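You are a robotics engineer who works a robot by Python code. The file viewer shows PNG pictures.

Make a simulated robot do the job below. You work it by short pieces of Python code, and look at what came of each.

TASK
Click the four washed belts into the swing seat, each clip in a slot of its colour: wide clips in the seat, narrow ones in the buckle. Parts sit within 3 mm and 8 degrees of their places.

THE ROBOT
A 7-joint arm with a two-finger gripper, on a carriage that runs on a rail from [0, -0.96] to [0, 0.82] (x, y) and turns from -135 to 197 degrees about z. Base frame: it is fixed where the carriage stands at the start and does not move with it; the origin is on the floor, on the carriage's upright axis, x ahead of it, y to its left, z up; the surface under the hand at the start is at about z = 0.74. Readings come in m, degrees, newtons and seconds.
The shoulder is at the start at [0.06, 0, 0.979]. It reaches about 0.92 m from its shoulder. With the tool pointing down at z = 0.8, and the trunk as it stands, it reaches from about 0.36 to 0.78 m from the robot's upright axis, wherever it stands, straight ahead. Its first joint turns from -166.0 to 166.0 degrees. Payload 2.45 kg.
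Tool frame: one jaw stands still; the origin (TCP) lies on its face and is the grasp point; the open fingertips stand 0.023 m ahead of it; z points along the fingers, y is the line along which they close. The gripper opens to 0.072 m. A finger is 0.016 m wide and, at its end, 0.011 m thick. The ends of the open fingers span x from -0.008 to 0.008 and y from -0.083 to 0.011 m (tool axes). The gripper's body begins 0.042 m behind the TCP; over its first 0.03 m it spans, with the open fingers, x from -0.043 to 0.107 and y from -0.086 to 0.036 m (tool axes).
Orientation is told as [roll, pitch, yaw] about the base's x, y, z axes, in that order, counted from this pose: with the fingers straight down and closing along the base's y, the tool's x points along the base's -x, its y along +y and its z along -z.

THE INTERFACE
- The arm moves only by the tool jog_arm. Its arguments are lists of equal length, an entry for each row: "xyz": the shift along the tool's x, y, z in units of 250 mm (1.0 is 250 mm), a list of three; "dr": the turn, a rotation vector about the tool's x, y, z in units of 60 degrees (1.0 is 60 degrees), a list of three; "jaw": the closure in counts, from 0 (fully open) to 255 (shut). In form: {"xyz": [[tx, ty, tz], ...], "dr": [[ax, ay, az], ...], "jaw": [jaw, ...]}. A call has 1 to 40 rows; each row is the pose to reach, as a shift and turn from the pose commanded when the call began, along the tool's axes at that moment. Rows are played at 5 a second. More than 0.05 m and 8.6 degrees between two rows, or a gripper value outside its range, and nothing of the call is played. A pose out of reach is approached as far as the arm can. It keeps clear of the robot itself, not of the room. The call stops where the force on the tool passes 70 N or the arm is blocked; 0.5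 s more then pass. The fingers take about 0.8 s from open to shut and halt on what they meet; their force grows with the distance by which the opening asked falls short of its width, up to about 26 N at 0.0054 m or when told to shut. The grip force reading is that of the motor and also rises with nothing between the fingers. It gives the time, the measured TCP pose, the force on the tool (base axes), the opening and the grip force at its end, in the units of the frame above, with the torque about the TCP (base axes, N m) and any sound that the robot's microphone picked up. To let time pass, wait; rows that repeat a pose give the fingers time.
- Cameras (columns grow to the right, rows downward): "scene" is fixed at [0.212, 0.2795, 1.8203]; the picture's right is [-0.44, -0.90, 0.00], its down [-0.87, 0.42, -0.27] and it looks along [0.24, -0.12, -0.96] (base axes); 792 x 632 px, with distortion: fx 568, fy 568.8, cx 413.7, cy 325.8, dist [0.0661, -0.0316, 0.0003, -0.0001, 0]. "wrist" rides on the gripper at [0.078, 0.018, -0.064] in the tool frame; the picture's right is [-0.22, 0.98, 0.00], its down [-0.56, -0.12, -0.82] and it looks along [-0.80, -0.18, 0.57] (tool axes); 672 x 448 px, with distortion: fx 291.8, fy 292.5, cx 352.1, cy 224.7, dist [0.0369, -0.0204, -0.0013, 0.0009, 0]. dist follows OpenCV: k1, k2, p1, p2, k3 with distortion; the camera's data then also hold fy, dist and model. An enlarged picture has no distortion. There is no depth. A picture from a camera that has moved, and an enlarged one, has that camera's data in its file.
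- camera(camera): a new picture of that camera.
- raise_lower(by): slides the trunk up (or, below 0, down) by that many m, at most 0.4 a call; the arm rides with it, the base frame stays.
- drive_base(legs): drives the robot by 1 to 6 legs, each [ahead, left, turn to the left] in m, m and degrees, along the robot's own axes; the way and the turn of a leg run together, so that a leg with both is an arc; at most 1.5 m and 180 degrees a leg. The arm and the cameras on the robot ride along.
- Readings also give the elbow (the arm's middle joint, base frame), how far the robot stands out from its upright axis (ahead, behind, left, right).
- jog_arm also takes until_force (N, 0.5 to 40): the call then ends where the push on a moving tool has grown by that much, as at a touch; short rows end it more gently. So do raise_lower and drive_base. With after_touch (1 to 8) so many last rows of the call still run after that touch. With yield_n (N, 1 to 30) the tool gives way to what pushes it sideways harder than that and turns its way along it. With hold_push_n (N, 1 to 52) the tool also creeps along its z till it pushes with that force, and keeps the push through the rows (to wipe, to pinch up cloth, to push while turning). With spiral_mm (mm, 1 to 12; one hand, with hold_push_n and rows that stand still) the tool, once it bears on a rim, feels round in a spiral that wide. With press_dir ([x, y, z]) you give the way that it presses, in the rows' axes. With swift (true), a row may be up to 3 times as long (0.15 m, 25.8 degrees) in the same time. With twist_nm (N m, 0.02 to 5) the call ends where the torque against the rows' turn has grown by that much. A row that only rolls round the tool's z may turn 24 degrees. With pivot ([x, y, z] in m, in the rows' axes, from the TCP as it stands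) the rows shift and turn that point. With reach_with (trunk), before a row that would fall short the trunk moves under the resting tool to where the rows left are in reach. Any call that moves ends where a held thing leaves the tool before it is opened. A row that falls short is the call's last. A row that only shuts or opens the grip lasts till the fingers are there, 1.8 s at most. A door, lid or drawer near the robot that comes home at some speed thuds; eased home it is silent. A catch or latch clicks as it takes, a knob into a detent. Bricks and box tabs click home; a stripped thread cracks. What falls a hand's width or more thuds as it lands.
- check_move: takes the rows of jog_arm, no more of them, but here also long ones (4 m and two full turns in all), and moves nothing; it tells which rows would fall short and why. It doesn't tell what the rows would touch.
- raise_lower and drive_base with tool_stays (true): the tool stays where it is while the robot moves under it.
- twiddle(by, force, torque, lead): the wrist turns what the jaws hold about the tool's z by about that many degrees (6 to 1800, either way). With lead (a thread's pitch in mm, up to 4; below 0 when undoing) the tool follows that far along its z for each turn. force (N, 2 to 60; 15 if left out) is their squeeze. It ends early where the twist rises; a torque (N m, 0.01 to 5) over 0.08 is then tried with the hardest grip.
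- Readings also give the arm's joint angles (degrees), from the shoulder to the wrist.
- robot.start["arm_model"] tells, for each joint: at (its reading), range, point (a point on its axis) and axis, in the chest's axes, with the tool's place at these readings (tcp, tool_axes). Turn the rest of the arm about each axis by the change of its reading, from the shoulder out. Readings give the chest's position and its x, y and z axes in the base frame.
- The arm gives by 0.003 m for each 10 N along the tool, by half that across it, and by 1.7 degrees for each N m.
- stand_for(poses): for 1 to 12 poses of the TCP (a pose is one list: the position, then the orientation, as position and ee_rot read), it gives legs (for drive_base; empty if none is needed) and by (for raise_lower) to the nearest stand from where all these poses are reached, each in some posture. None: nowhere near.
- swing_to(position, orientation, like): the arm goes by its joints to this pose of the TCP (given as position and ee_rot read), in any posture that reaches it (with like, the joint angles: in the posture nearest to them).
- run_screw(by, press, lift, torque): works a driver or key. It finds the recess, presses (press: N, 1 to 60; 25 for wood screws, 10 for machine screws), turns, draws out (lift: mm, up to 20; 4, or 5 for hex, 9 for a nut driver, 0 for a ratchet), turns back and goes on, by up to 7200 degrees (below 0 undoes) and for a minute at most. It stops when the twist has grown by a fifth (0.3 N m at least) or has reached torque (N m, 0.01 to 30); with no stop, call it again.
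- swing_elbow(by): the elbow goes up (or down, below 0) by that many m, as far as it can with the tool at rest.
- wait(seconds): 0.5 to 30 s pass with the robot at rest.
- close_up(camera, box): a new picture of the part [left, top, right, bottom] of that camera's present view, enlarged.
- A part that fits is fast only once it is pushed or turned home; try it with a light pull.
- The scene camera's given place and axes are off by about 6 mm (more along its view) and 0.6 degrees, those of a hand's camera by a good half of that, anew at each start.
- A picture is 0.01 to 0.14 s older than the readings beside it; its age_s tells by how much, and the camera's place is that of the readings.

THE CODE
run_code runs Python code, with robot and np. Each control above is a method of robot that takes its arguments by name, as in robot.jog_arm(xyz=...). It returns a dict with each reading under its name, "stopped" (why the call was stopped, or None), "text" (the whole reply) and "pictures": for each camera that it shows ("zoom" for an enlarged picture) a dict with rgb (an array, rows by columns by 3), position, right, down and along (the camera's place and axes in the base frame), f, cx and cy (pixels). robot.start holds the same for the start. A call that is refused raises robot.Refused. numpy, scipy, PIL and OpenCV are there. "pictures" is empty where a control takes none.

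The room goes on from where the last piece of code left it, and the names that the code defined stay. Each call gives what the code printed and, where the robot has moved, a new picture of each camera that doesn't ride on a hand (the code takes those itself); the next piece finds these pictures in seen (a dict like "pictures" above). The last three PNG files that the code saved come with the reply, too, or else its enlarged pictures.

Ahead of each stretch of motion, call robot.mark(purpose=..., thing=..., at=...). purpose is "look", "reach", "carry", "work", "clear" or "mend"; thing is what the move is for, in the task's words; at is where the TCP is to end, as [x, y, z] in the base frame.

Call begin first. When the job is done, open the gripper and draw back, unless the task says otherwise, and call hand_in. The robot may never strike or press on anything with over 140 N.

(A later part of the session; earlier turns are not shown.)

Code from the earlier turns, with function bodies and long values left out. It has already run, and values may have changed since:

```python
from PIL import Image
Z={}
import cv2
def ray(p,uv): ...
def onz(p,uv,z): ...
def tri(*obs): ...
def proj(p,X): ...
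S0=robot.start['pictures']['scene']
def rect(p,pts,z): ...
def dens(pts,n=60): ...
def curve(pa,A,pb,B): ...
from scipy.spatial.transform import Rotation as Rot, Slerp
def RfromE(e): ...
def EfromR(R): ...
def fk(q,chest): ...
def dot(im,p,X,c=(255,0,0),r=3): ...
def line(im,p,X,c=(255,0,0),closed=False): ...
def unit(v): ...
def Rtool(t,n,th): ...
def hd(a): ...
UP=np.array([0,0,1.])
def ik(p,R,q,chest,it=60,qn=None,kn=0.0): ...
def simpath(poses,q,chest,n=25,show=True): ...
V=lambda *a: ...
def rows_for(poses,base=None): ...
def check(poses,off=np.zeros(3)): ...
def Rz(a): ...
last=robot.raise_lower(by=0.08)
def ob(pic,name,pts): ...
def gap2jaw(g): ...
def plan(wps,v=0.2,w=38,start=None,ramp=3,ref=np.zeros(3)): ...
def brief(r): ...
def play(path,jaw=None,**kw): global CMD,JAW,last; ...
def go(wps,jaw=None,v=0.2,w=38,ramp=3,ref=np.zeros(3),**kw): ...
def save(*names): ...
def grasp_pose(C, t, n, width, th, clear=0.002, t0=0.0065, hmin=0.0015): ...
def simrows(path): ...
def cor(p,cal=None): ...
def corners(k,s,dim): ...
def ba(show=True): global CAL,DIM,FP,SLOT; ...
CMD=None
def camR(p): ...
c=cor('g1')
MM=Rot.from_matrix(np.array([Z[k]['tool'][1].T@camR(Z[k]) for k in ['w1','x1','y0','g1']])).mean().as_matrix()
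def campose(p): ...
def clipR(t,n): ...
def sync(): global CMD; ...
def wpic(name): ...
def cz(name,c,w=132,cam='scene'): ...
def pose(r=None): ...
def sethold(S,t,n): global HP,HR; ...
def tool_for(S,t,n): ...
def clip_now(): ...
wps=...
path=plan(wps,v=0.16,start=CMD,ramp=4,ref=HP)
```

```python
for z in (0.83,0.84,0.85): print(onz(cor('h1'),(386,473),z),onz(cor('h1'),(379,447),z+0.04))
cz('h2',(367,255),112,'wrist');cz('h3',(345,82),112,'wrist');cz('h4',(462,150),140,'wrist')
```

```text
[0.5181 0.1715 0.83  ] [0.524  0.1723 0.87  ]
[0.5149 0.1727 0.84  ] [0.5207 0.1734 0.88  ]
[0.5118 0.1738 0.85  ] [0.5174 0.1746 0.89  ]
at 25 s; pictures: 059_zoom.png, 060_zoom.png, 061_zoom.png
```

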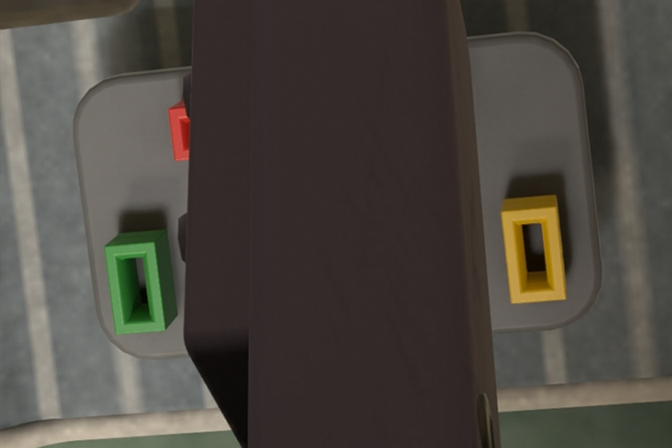

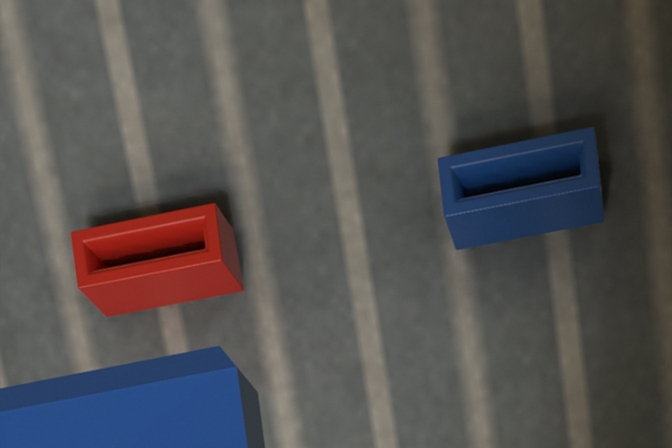

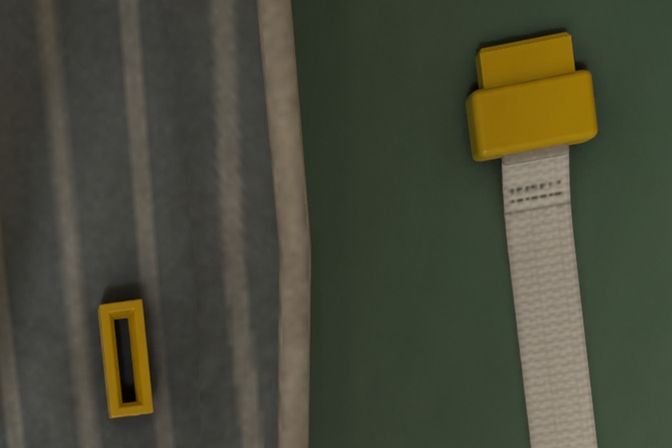

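```python
ob('h2','Yn',[(502,212),(557,207),(566,299),(511,303)])
ob('h2','Gn',[(105,246),(155,242),(165,330),(115,334)])
ob('h3','Bw',[(438,158),(594,127),(600,186),(444,216)])
ob('h3','Rw',[(72,232),(215,203),(222,260),(79,288)])
ob('h4','Yw',[(98,304),(142,299),(153,413),(109,417)])
cz('h5',(380,275),132)
print(onz(cor('h5'),(396,316),0.85))
ba()
cz('h6',(380,275),132)
```

```text
[0.5681 0.1796 0.85  ]
cal [ 0.0011  0.0019 -0.0013  0.0061 -0.0007 -0.0036 -0.0063  0.0072 -0.0018  0.0025 -0.0039 -0.0098] 
sd [0.0009 0.001  0.0009 0.0014 0.0011 0.0015 0.004  0.0031 0.0026 0.0029 0.004  0.0014] dim [0.0438 0.0272 0.0158]
Yw [ 0.5776  0.1049  0.7962 -0.0114] [0.0005 0.0002 0.001 ]
Gw [ 0.5803  0.3233  0.7962 -0.0062] [0.0005 0.0004 0.0011]
Bw [ 0.7572  0.1573  0.8524 -0.0134] [0.0006 0.0002 0.001 ]
Rw [ 0.7586  0.2667  0.8523 -0.012 ] [0.0006 0.0003 0.0011]
Bn [ 0.4834  0.1855  0.846  -0.0119] [0.0007 0.0004 0.0016]
Rn [ 0.4838  0.2453  0.846  -0.0111] [0.0008 0.0005 0.0016]
Yn [ 0.4358  0.1545  0.846  -0.0122] [0.0006 0.0004 0.0016]
Gn [ 0.4373  0.2777  0.846  -0.0112] [0.0006 0.0005 0.0016]
{'bt0': array([ 0.8413, -0.0234,  0.7515]), 'bt1': array([ 0.8392, -0.0572,  0.7521]), 'yt0': array([ 0.6806, -0.0475,  0.7532]), 'yt1': array([ 0.6808, -0.0814,  0.752 ])}
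rms 0.6897616513397796 worst [(('s3', 'Gw', 3), array([-1.6,  2.8])), (('w5', (0.008, 0, 0.023), (514, 66)), array([-2.5, -1. ])), (('s2', 'Bn', 3), array([0.2, 2.4])), (('s2', 'Bn', 1), array([-0.3, -2.3]))]
at 31 s; pictures: 062_zoom.png, 063_zoom.png
```

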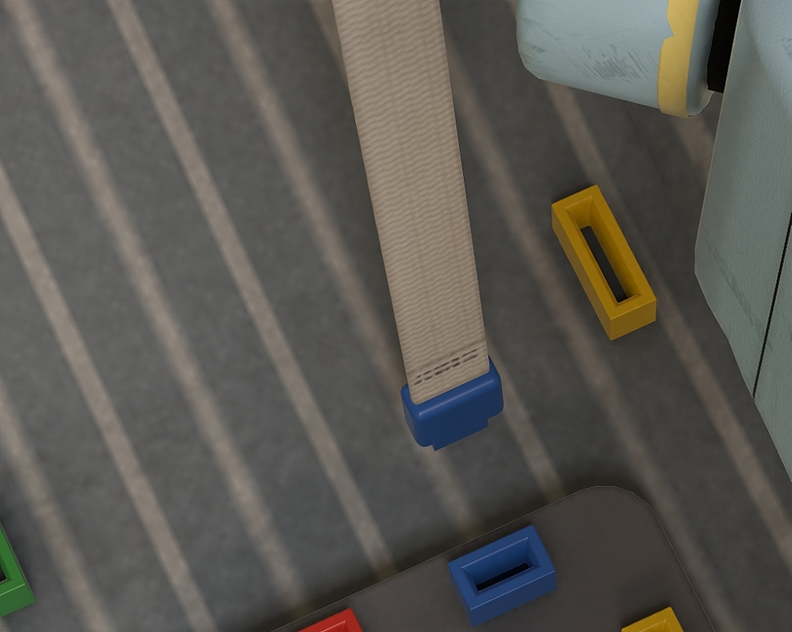

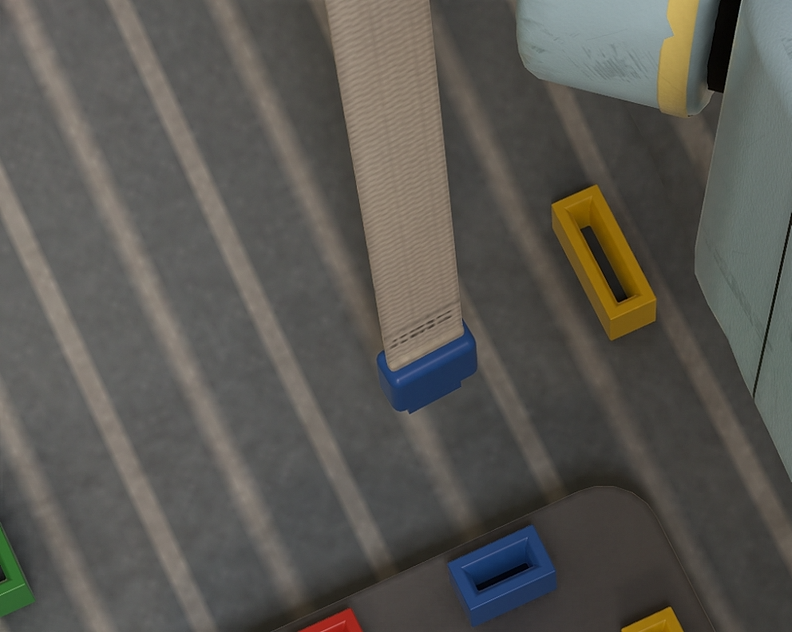

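```python
import time
def blob(p,col,X=None,rad=None):
    hsv=cv2.cvtColor(p['rgb'],cv2.COLOR_RGB2HSV);h,s,v=[hsv[...,i].astype(int) for i in range(3)]
    m={'B':(h>100)&(h<120)&(s>130),'R':((h<6)|(h>174))&(s>160),'Y':(h>17)&(h<30)&(s>190),'G':(h>52)&(h<70)&(s>125)}[col]
    return m
xs=[]
for i in range(8):
    z=cz('t',(372,262),70);m=blob(z,'B');ys,x_=np.nonzero(m);xs.append(onz(cor(z),(x_.mean(),ys.mean()),0.872)[:2])
print(np.array(xs).T)
def Rt(tilt,roll): return Rtool(hd(0),UP,tilt)@Rz(roll)
HG=HP-HR[:,0]*0.029
def at(ref,X,R): return np.array(X,float)-R@ref,R
sb=SLOT['Bw'];ya=np.degrees(sb[3])
wps=[at(HG,V(0.53,0.18,1.205),Rt(48,0)),at(HG,V(0.545,0.18,1.186),Rt(46,0)),at(HG,V(0.59,0.175,1.155),Rt(40,-3)),at(HG,V(0.68,0.135,1.065),Rt(20,-50)),at(HG,V(0.765,0.108,1.0),Rt(17,-115)),
     at(HG,V(0.803,0.122,0.968),Rt(22,-155)),at(HG,V(0.805,0.15,0.94),Rt(30,-177)),tool_for(sb[:3]+V(0,0,0.03),-UP,hd(180+ya))]
path=plan(wps,v=0.14,start=CMD,ramp=3,ref=HG);print(len(path));simrows(path);print(check(path)['text'])
```

```text
[[0.5379 0.538  0.5379 0.5379 0.5379 0.5379 0.5379 0.5379]
 [0.1808 0.1808 0.1808 0.1808 0.1808 0.1808 0.1808 0.1808]]
34
0 [0.547 0.158 1.263] [ 19.  -0.  11. 112.  14.  23. 150.] 0.0 [0.1  0.21 1.47]
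4 [0.57  0.157 1.188] [ 17.   8.  10. 114.  10.  18. 155.] 0.0 [0.15 0.19 1.46]
8 [0.651 0.143 1.128] [ 15.  25.   9.  95.  -7.  36. 142.] 0.0 [0.26 0.16 1.41]
12 [0.7   0.133 1.083] [ 15.  37.  13.  79. -21.  51. 116.] 0.0 [0.33 0.15 1.36]
16 [0.743 0.129 1.046] [ 16.  48.  18.  66. -31.  60.  88.] 0.0 [0.37 0.13 1.31]
20 [0.77  0.13  1.018] [ 17.  55.  23.  58. -38.  63.  59.] 0.0 [0.4  0.12 1.27]
24 [0.792 0.14  0.99 ] [ 17.  60.  28.  55. -44.  61.  33.] 0.0 [0.42 0.12 1.24]
28 [0.792 0.16  0.958] [ 19.  59.  31.  65. -50.  45.  19.] 0.0 [0.41 0.11 1.24]
32 [0.745 0.179 0.909] [  2.  52.  -2.  91. -57.  -4.  58.] 0.0 [0.4  0.2  1.28]
33 [0.741 0.179 0.907] [ -1.  52.  -7.  92. -53.  -8.  59.] 0.0 [0.4  0.21 1.28]
every row is in reach
at 31 s; pictures: scene, 069_zoom.png, 070_zoom.png, 071_zoom.png
```

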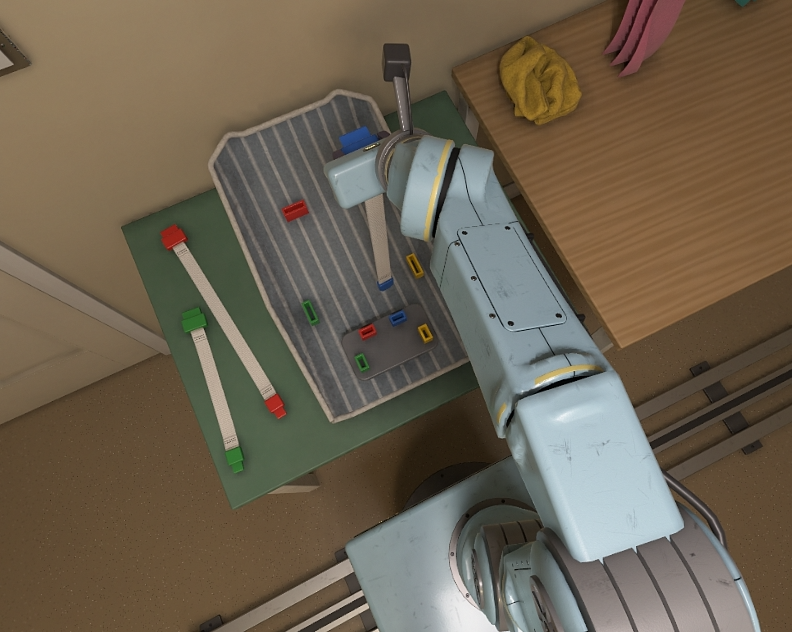

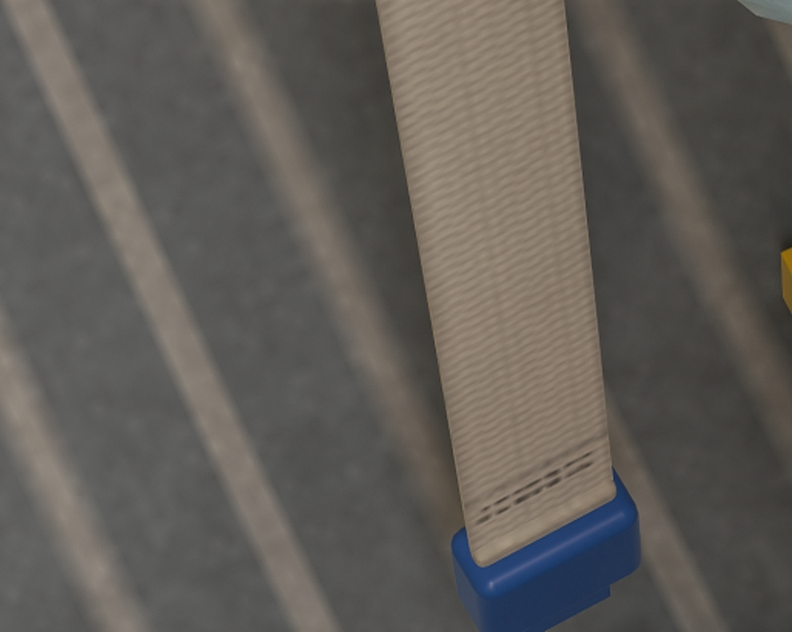

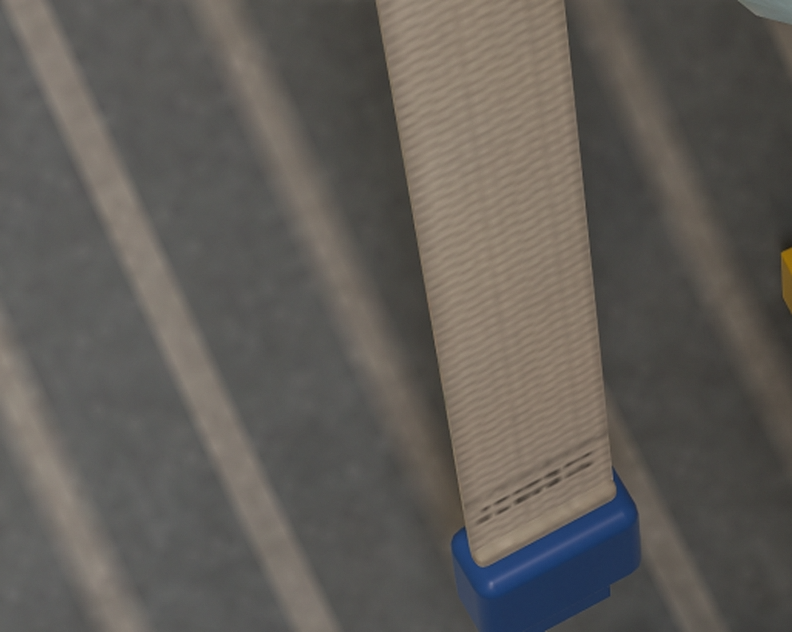

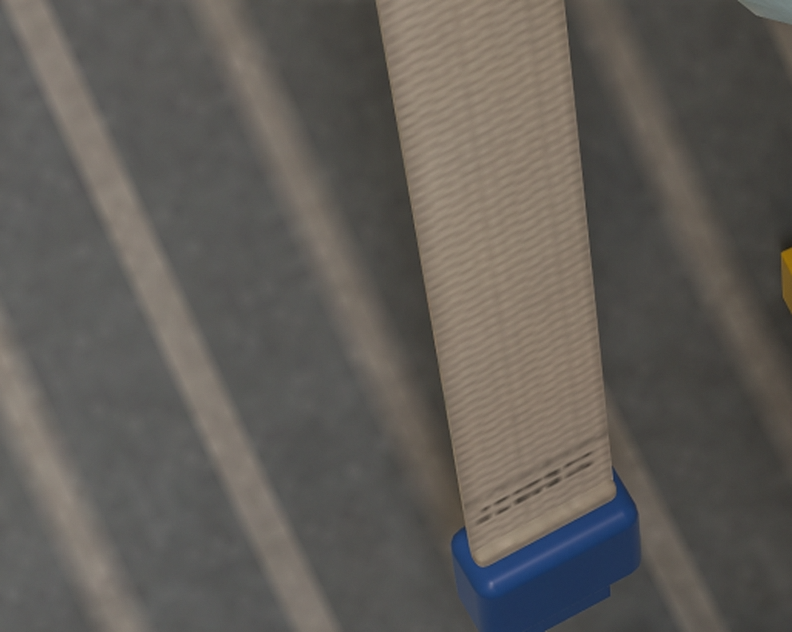

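```python
wps[0]=at(HG,V(0.537,0.18,1.203),Rt(48,0));wps[1]=at(HG,V(0.556,0.18,1.186),Rt(46,0));wps[2]=at(HG,V(0.60,0.175,1.155),Rt(40,-3))
path=plan(wps,v=0.14,start=CMD,ramp=3,ref=HG)
play(path)
print(clip_now())
wpic('i0');cz('i1',(300,130),260,'wrist');cz('i2',(370,235),230);save('i0','i1','i2')
```

```text
t 38.1 pos [0.7434, 0.1775, 0.9065] rot [0.4, -40.2, -1.1] F [-0.5, 0.7, 0.2] M [-0.01, 0.02, 0.02] gap 0.0436 25.9 q [-0.2, 51.6, -5.2, 91.8, -51.5, -7.0, 55.9] elb [0.401, 0.2106, 1.2801] stopped None
   >> joints allow a turn about the tool's z of: [260.0, -350.0]
   err mm [ 0.3 -1.2 -1. ] deg [ 0.28 -0.05 -0.09]
(array([0.7575, 0.1561, 0.8813]), array([[ 0.0009, -0.0149, -0.9999],
       [ 0.0049, -0.9999,  0.0149],
       [-1.    , -0.0049, -0.0008]]))
at 38 s; pictures: scene, i0.png, i1.png, i2.png
```

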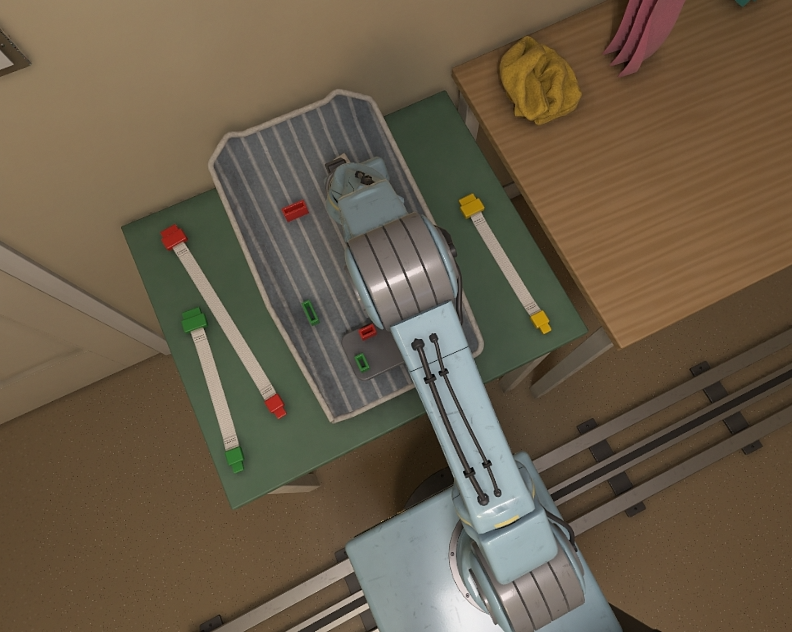

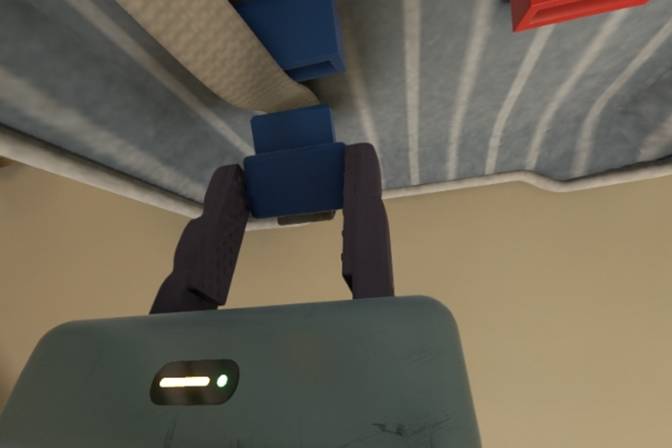

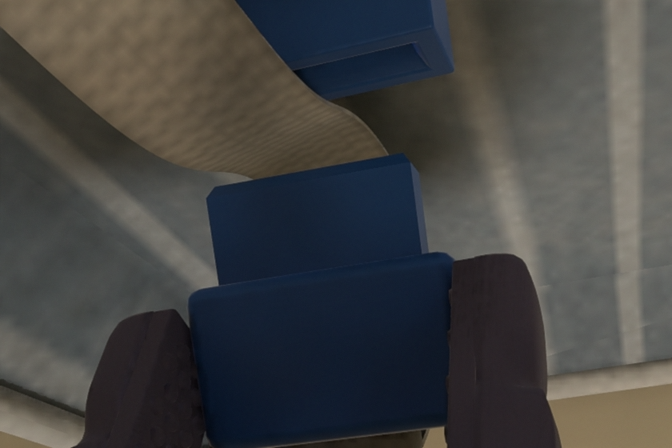

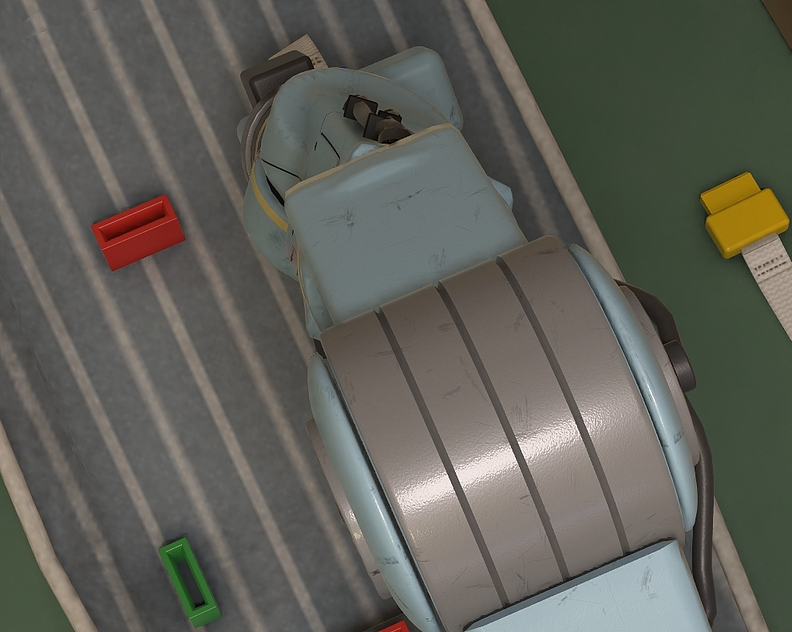

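```python
cz('i3',(230,110),330,'wrist');cz('i4',(340,165),70)
im=np.clip(Z['i3']['rgb']*1.5,0,255).astype(np.uint8);c=cor('i3')
C=corners('Bw',SLOT['Bw'],DIM);line(im,c,C,(255,255,0),True);line(im,c,C-V(0,0,0.023),(255,0,0),True)
Image.fromarray(im[::-1,::-1]).resize((1008,672)).save('i3.png');save('i4')
```

```text
at 38 s; pictures: i3.png, i4.png
```

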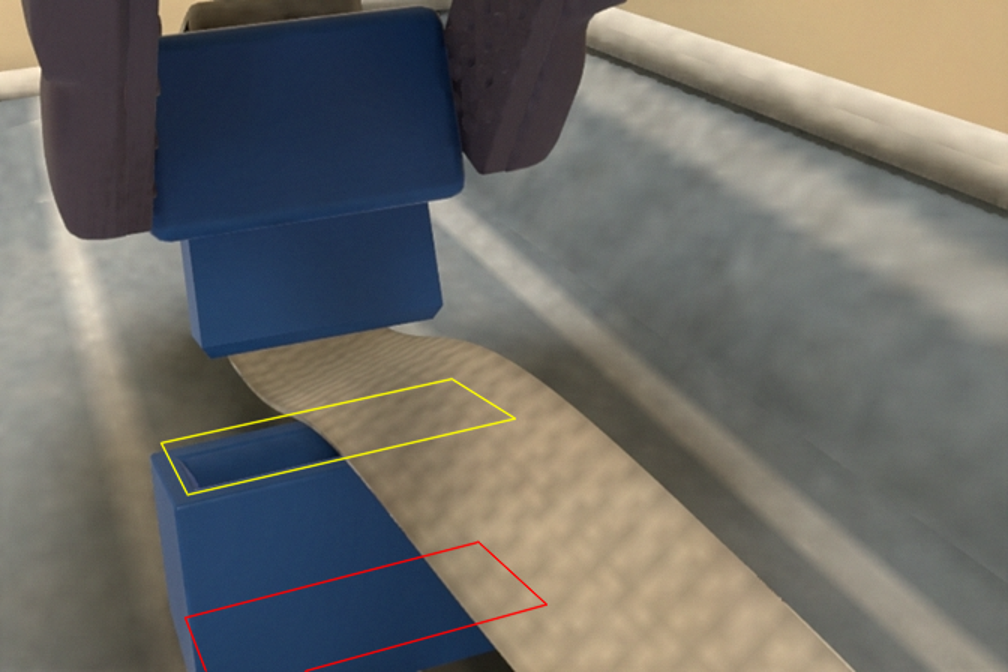

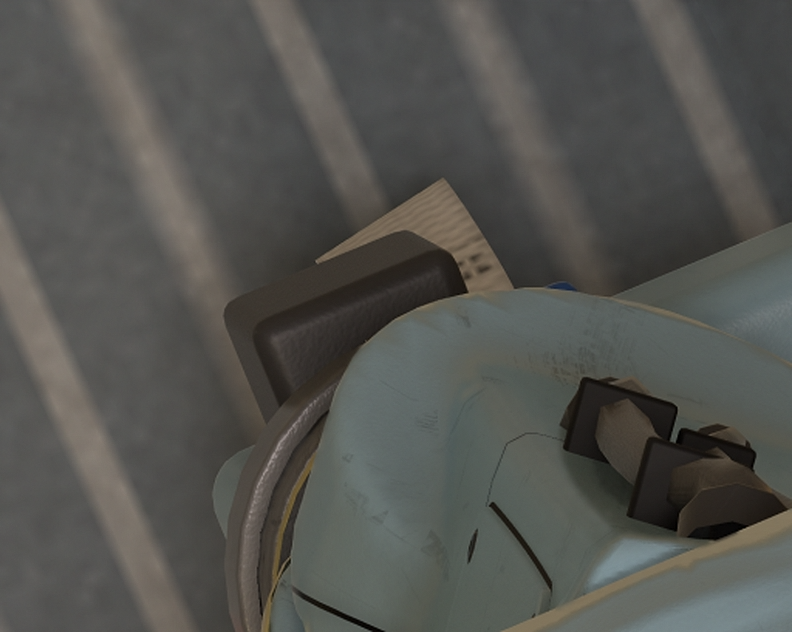

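```python
ob('i1','Bw',[(453,71),None,None,(434,27)])
ba()
p,R=pose()
for yc in (0.40,0.45):
    q=np.array(last['joint angles'])
    for y in np.linspace(0.21,yc,20): q,e=ik(p,R,q,V(0,y,1.06),20)
    el=fk(q,V(0,yc,1.06))[2][3];print(yc,q.round(0),el,S0['position']+(el-S0['position'])*(1.82-0.79)/(1.82-el[2]))
    sq=[('back',p+V(-0.03,0,0.05),R),('pre',V(0.58,0.2,0.88),Rtool(hd(180),UP,45)),('pick',V(0.57,0.2,0.803),Rtool(hd(180),UP,45)),('mid',V(0.5,0.19,0.92),Rtool(hd(180),UP,30)@Rz(90)),('ins',V(0.495,0.17,0.875),Rtool(-UP,hd(0),45))]
    simpath(sq,q,V(0,yc,1.06))
    print(check([(a,b) for _,a,b in sq],V(0,yc-0.21,0))['text'])
```

```text
cal [ 0.0002  0.0001 -0.0005  0.0039  0.     -0.0062 -0.0045  0.0074 -0.0022  0.0021 -0.0024 -0.0092] 
sd [0.0003 0.0005 0.0007 0.001  0.0008 0.001  0.0037 0.0032 0.0026 0.0029 0.0038 0.0014] dim [0.0439 0.0272 0.0158]
Yw [ 0.5781  0.1048  0.7952 -0.0102] [0.0003 0.0002 0.0007]
Gw [ 0.5806  0.3233  0.7952 -0.0044] [0.0005 0.0004 0.0007]
Bw [ 0.7576  0.1575  0.8515 -0.0127] [0.0004 0.0002 0.0005]
Rw [ 0.7588  0.2667  0.8514 -0.0109] [0.0005 0.0003 0.0006]
Bn [ 0.484   0.1854  0.8448 -0.0107] [0.0005 0.0005 0.0013]
Rn [ 0.4843  0.2452  0.8448 -0.0099] [0.0007 0.0005 0.0014]
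Yn [ 0.4363  0.1544  0.8449 -0.011 ] [0.0004 0.0004 0.0013]
Gn [ 0.4379  0.2776  0.8448 -0.01  ] [0.0005 0.0005 0.0013]
{'bt0': array([ 0.8412, -0.0228,  0.7513]), 'bt1': array([ 0.8391, -0.0565,  0.7519]), 'yt0': array([ 0.6811, -0.0475,  0.7521]), 'yt1': array([ 0.6814, -0.0814,  0.7509])}
rms 0.7175928506133645 worst [(('s3', 'Gw', 3), array([-1.5,  3. ])), (('s2', 'Bn', 3), array([0.3, 2.4])), (('s2', 'Bn', 1), array([-0.3, -2.3])), (('s3', 'Gw', 2), array([-0.6,  2.2]))]
0.4 [ 42.  62.  37.  81. -71.  14.  28.] [0.3523 0.1687 1.2251] [0.455  0.0876 0.7898]
back [ 46.  55.  40.  89. -70.  16.  27.] err 0.0 elbow [0.32 0.17 1.27] wrist [0.594 0.179 1.094]
pre [ 26.  71.  21.  56. -72. 126. -49.] err 0.0 elbow [0.42 0.24 1.16] wrist [0.708 0.2   1.008]
pick [ 27.  78.  23.  56. -71. 118. -42.] err 0.0 elbow [0.43 0.23 1.11] wrist [0.698 0.2   0.931]
mid [ 34.  51.  20.  91. -50.  87.  62.] err 0.0 elbow [0.35 0.22 1.29] wrist [0.591 0.19  1.077]
ins [ 20.  60.  -4.  80. -43.  99. 133.] err 0.0 elbow [0.41 0.27 1.23] wrist [0.623 0.17  1.003]
every row is in reach
0.45 [ 49.  67.  46.  76. -69.  22.  12.] [0.3338 0.1793 1.1939] [0.4125 0.1146 0.7898]
back [ 53.  60.  48.  83. -68.  22.  13.] err 0.0 elbow [0.3  0.18 1.24] wrist [0.594 0.179 1.094]
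pre [ 28.  74.  18.  49. -77. 131. -58.] err 0.0 elbow [0.42 0.27 1.14] wrist [0.708 0.2   1.008]
pick [ 29.  80.  21.  49. -75. 123. -51.] err 0.0 elbow [0.42 0.27 1.09] wrist [0.698 0.2   0.931]
mid [ 39.  53.  22.  85. -55.  91.  57.] err 0.0 elbow [0.34 0.24 1.28] wrist [0.591 0.19  1.077]
ins [ 26.  63.  -1.  74. -50. 103. 129.] err 0.0 elbow [0.4  0.28 1.21] wrist [0.623 0.17  1.003]
every row is in reach
at 38 s; pictures: scene
```

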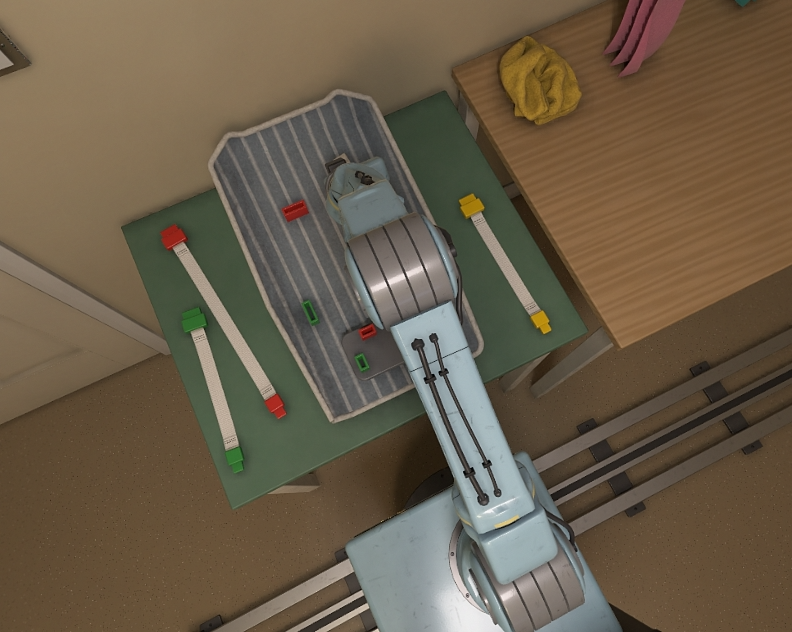

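```python
sb=SLOT['Bw'];ya=np.degrees(sb[3]);sync()
tg=tool_for(V(0.768,0.102,0.882),-UP,hd(180+ya))
robot.mark(purpose='mend',thing='blue belt lying over its seat slot',at=list(map(float,tg[0])))
go([tg],v=0.08,ramp=2)
def up(name,g=1.4,draw=None):
    im=np.clip(Z[name]['rgb']*g,0,255).astype(np.uint8)
    if draw: line(im,cor(name),corners(draw,SLOT[draw],DIM),(255,255,0),True)
    Image.fromarray(im[::-1,::-1]).resize((1008,672)).save(name+'.png')
wpic('j0');up('j0');cz('j2',(370,245),230);save('j2')
```

```text
t 39.8 pos [0.7523, 0.123, 0.9067] rot [0.3, -40.2, -1.0] F [-0.2, -0.9, -0.2] M [0.03, 0.01, -0.02] gap 0.0436 25.9 q [12.6, 53.1, 6.8, 87.9, -60.1, -1.4, 51.5] elb [0.4021, 0.1414, 1.2722] stopped None
   >> joints allow a turn about the tool's z of: [270.0, -350.0]
   err mm [-0.1 -1.  -0. ] deg [ 0.31  0.07 -0.08]
at 40 s; pictures: scene, j0.png, j2.png
```

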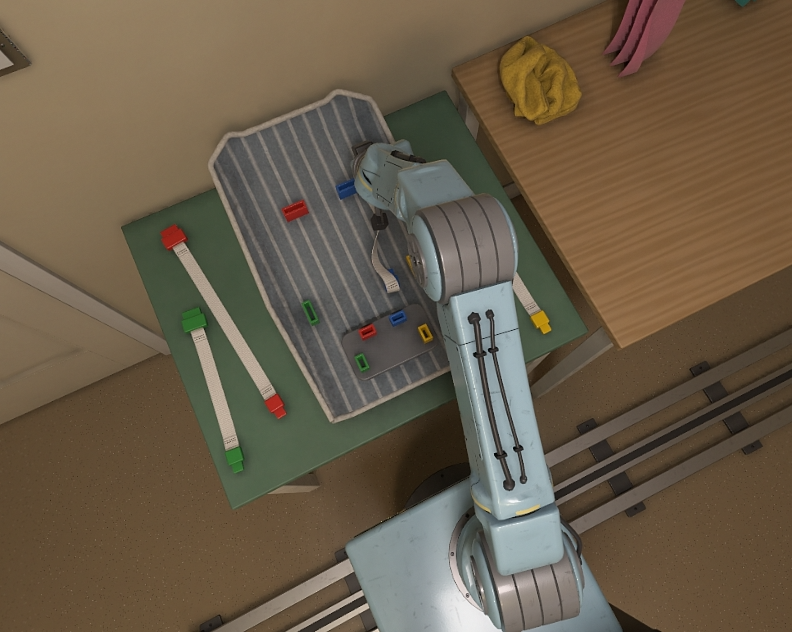

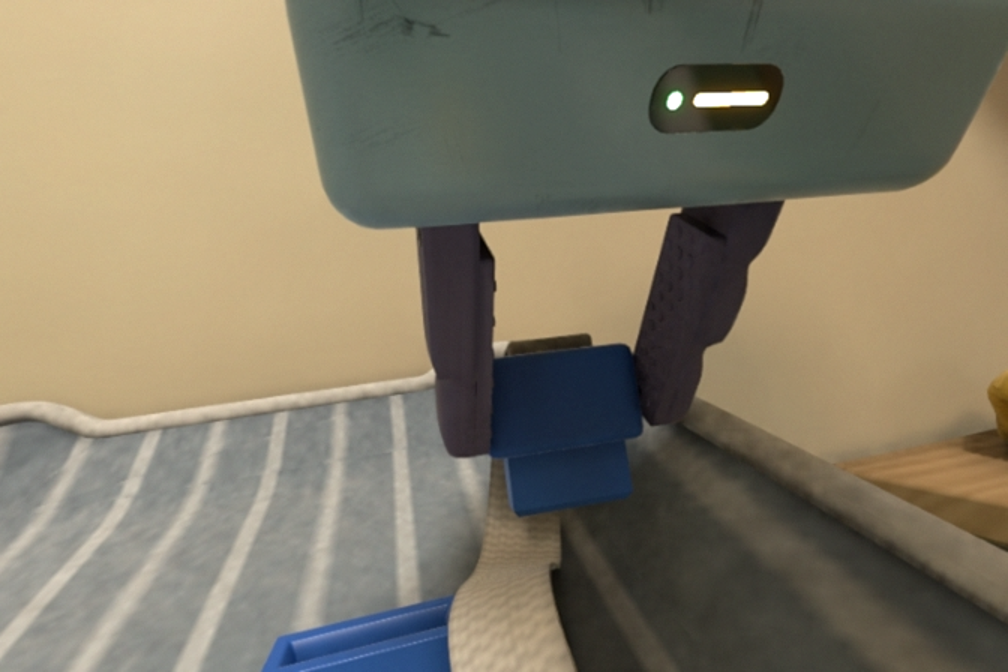

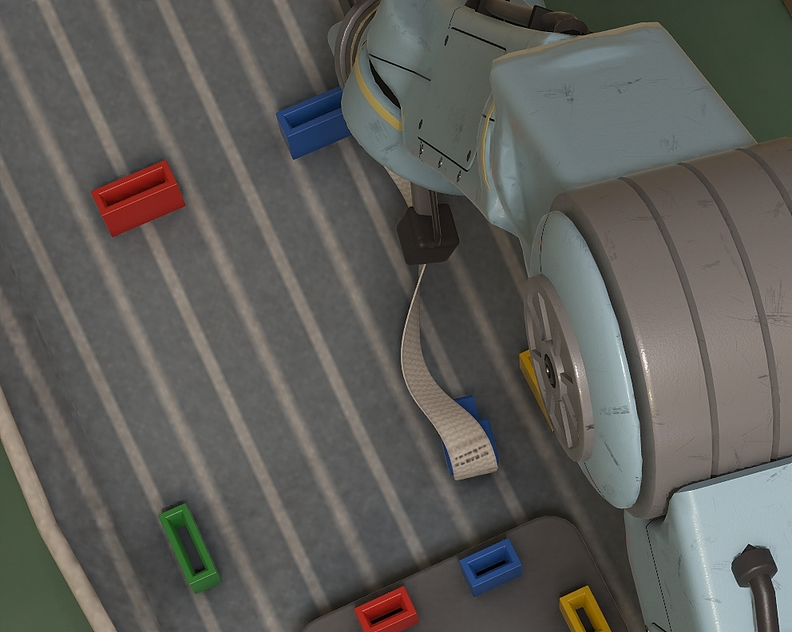

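```python
print([onz(cor('j2'),q,0.792) for q in [(466,398),(476,477)]])
wps=[at(HG,V(0.755,0.11,0.98),Rt(25,-150)),at(HG,V(0.68,0.14,1.07),Rt(22,-70)),at(HG,V(0.58,0.17,1.135),Rt(40,-3)),at(HG,V(0.537,0.175,1.165),Rt(45,0))]
p1=plan(wps,v=0.14,start=CMD,ramp=3,ref=HG)
p2=plan([at(HG,V(0.532,0.178,1.195),Rt(45,0)),at(HG,V(0.548,0.18,1.184),Rt(45,0)),at(HG,V(0.615,0.18,1.175),Rt(44,0))],v=0.06,start=p1[-1],ramp=1,ref=HG)
path=p1+p2;print(len(path));simrows(path);print(check(path[::2])['text'])
```

```text
[array([0.5905, 0.1506, 0.792 ]), array([0.546 , 0.1659, 0.792 ])]
41
0 [0.752 0.124 0.91 ] [ 14.  53.   9.  88. -61.   1.  51.] 0.0 [0.4  0.13 1.27]
4 [0.751 0.134 0.969] [ 25.  53.  33.  79. -54.  36.  38.] 0.0 [0.38 0.08 1.28]
8 [0.743 0.143 1.021] [ 23.  49.  32.  73. -45.  50.  53.] 0.0 [0.37 0.1  1.3 ]
12 [0.729 0.147 1.054] [ 20.  44.  27.  75. -39.  52.  78.] 0.0 [0.36 0.12 1.33]
16 [0.701 0.147 1.087] [ 20.  37.  22.  81. -30.  50. 103.] 0.0 [0.32 0.13 1.36]
20 [0.667 0.146 1.112] [ 21.  30.  19.  91. -19.  40. 128.] 0.0 [0.28 0.14 1.39]
24 [0.622 0.146 1.133] [ 20.  20.  15. 104.  -6.  25. 153.] 0.0 [0.23 0.16 1.43]
28 [0.547 0.153 1.178] [ 32.   6.  24. 119.  14.  14. 152.] 0.0001 [0.13 0.18 1.46]
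32 [0.538 0.156 1.21 ] [ 32.   2.  24. 117.  13.  20. 151.] 0.0 [0.11 0.2  1.46]
36 [0.58  0.158 1.194] [ 26.   9.  21. 112.   2.  17. 163.] 0.0 [0.15 0.18 1.45]
40 [0.621 0.158 1.191] [ 20.  14.  16. 105.  -5.  20. 168.] 0.0001 [0.19 0.17 1.44]
every row is in reach
at 40 s; pictures: scene
```

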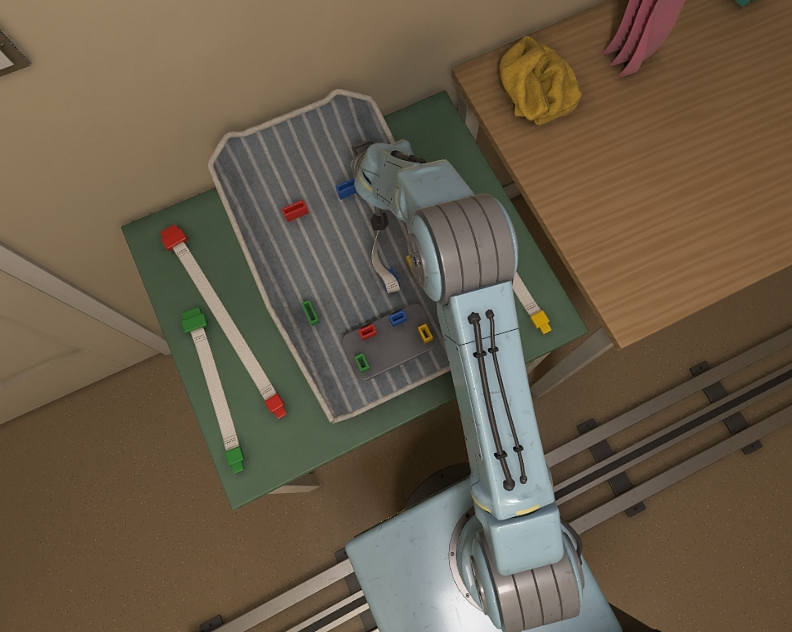

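```python
wps=[at(HG,V(0.755,0.11,0.98),Rt(25,-150)),at(HG,V(0.68,0.14,1.07),Rt(22,-70)),at(HG,V(0.58,0.165,1.13),Rt(40,-8)),at(HG,V(0.542,0.175,1.16),Rt(45,-4)),at(HG,V(0.538,0.177,1.186),Rt(45,-4))]
path=plan(wps,v=0.14,start=CMD,ramp=5,ref=HG)
robot.mark(purpose='mend',thing='blue belt, narrow clip tipped over backwards',at=list(map(float,path[-1][0])))
play(path)
time.sleep(1.5)
cz('k0',(385,275),132);save('k0');print(pose()[0]+pose()[1]@HG)
```

```text
t 46.5 pos [0.5453, 0.1566, 1.204] rot [4.1, 44.8, -174.4] F [0.0, -0.8, -0.5] M [0.04, -0.03, -0.03] gap 0.0436 26.0 q [27.2, 3.5, 19.8, 117.0, 11.5, 18.2, 149.7] elb [0.121, 0.1944, 1.4626] stopped None
   >> joints allow a turn about the tool's z of: [20.0, -360.0]
   err mm [-0.3  2.2  1.1] deg [-0.13  0.08 -0.07]
[0.5378 0.1792 1.187 ]
at 47 s; pictures: scene, k0.png
```

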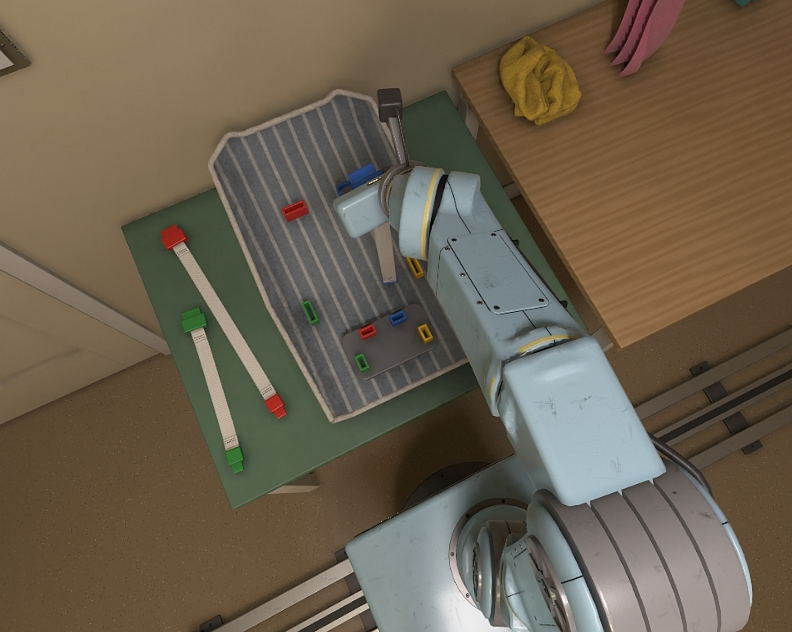

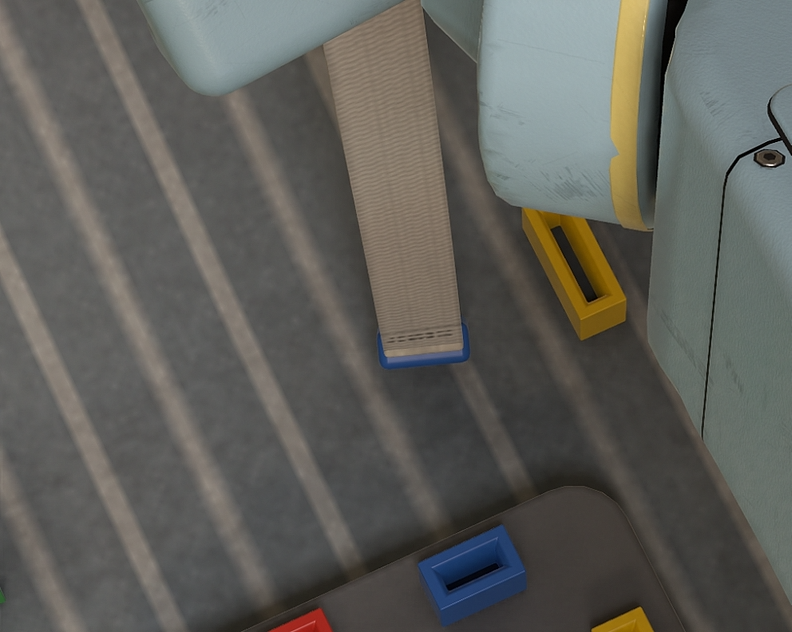

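```python
print(onz(cor('k0'),(424,352),0.818));sync()
path=plan([at(HG,V(0.532,0.18,1.1925),Rt(45,-4))],v=0.015,start=CMD,ramp=0,ref=HG)
path+=plan([at(HG,V(0.56,0.18,1.187),Rt(45,-4)),at(HG,V(0.625,0.178,1.175),Rt(42,-6))],v=0.06,start=path[-1],ramp=1,ref=HG)
play(path)
cz('k0',(385,275),132);save('k0');print(pose()[0]+pose()[1]@HG)
```

```text
[0.5602 0.1658 0.818 ]
t 49.9 pos [0.633, 0.1562, 1.1915] rot [5.5, 41.8, -172.0] F [-0.2, 0.4, 0.2] M [-0.03, 0.01, 0.02] gap 0.0436 25.3 q [16.0, 16.3, 11.6, 101.1, -4.0, 24.2, 160.1] elb [0.2035, 0.1773, 1.4408] stopped None
   >> joints allow a turn about the tool's z of: [80.0, -360.0]
   err mm [-0.  -1.  -0.5] deg [-0.05 -0.25 -0.09]
[0.625  0.1771 1.1745]
at 51 s; pictures: scene, k0.png
```

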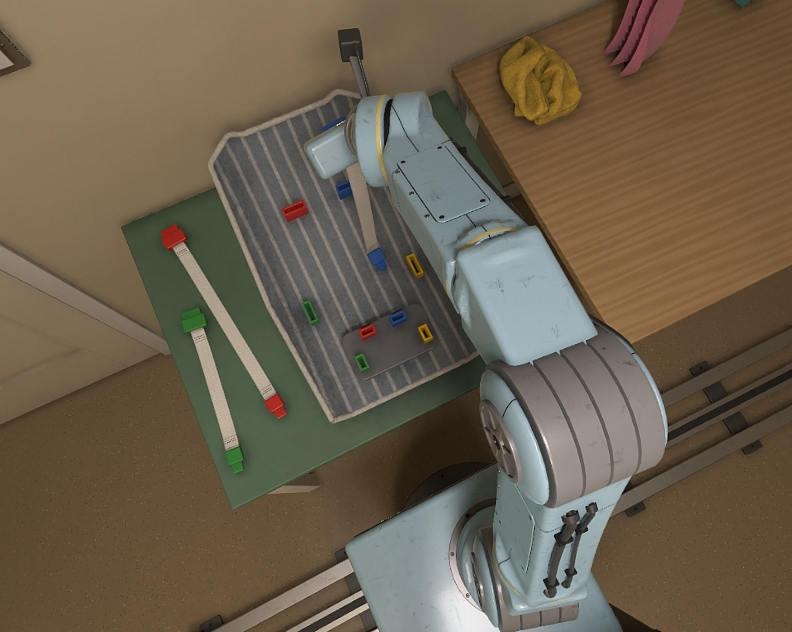

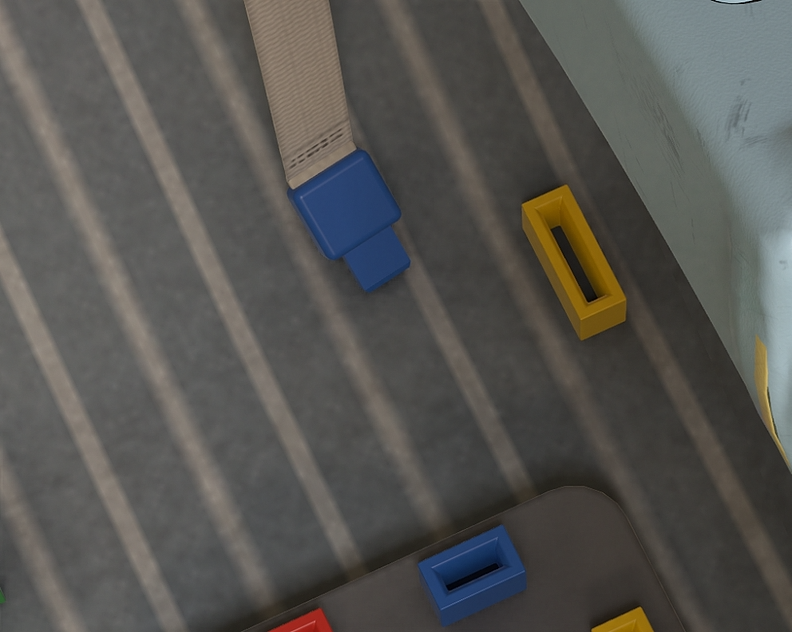

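```python
print(onz(cor('k0'),(388,280),0.781));sync()
wps=[at(HG,V(0.645,0.17,1.145),Rt(38,-12)),at(HG,V(0.70,0.12,1.085),Rt(25,-45)),at(HG,V(0.76,0.098,1.035),Rt(22,-90)),
     at(HG,V(0.81,0.11,0.995),Rt(26,-140)),at(HG,V(0.822,0.145,0.955),Rt(32,-172)),tool_for(sb[:3]+V(0.03,0,0.03),-UP,hd(180+ya)),tool_for(sb[:3]+V(0,0,0.021),-UP,hd(180+ya))]
path=plan(wps,v=0.12,start=CMD,ramp=3,ref=HG);print(len(path),check(path)['text'])
robot.mark(purpose='carry',thing='blue belt, wide clip',at=list(map(float,path[-1][0])))
play(path)
print(clip_now())
wpic('i0');cz('i5',(270,120),300,'wrist');cz('i2',(370,235),230);up('i0');up('i5',draw='Bw');save('i2')
```

```text
[0.6009 0.161  0.781 ]
30 every row is in reach
t 57.6 pos [0.7406, 0.1786, 0.8965] rot [0.1, -40.2, -0.9] F [0.1, 0.2, 0.1] M [0.0, -0.03, 0.01] gap 0.0436 25.7 q [-3.4, 52.9, -10.0, 92.0, -52.9, -10.4, 61.6] elb [0.407, 0.2264, 1.2749] stopped None
   >> joints allow a turn about the tool's z of: [260.0, -350.0]
   err mm [-0.9 -0.1  0.1] deg [ 0.14 -0.02 -0.09]
(array([0.7566, 0.1574, 0.8725]), array([[ 0.0004, -0.0144, -0.9999],
       [ 0.0025, -0.9999,  0.0144],
       [-1.    , -0.0025, -0.0004]]))
at 58 s; pictures: scene, i0.png, i5.png, i2.png
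```

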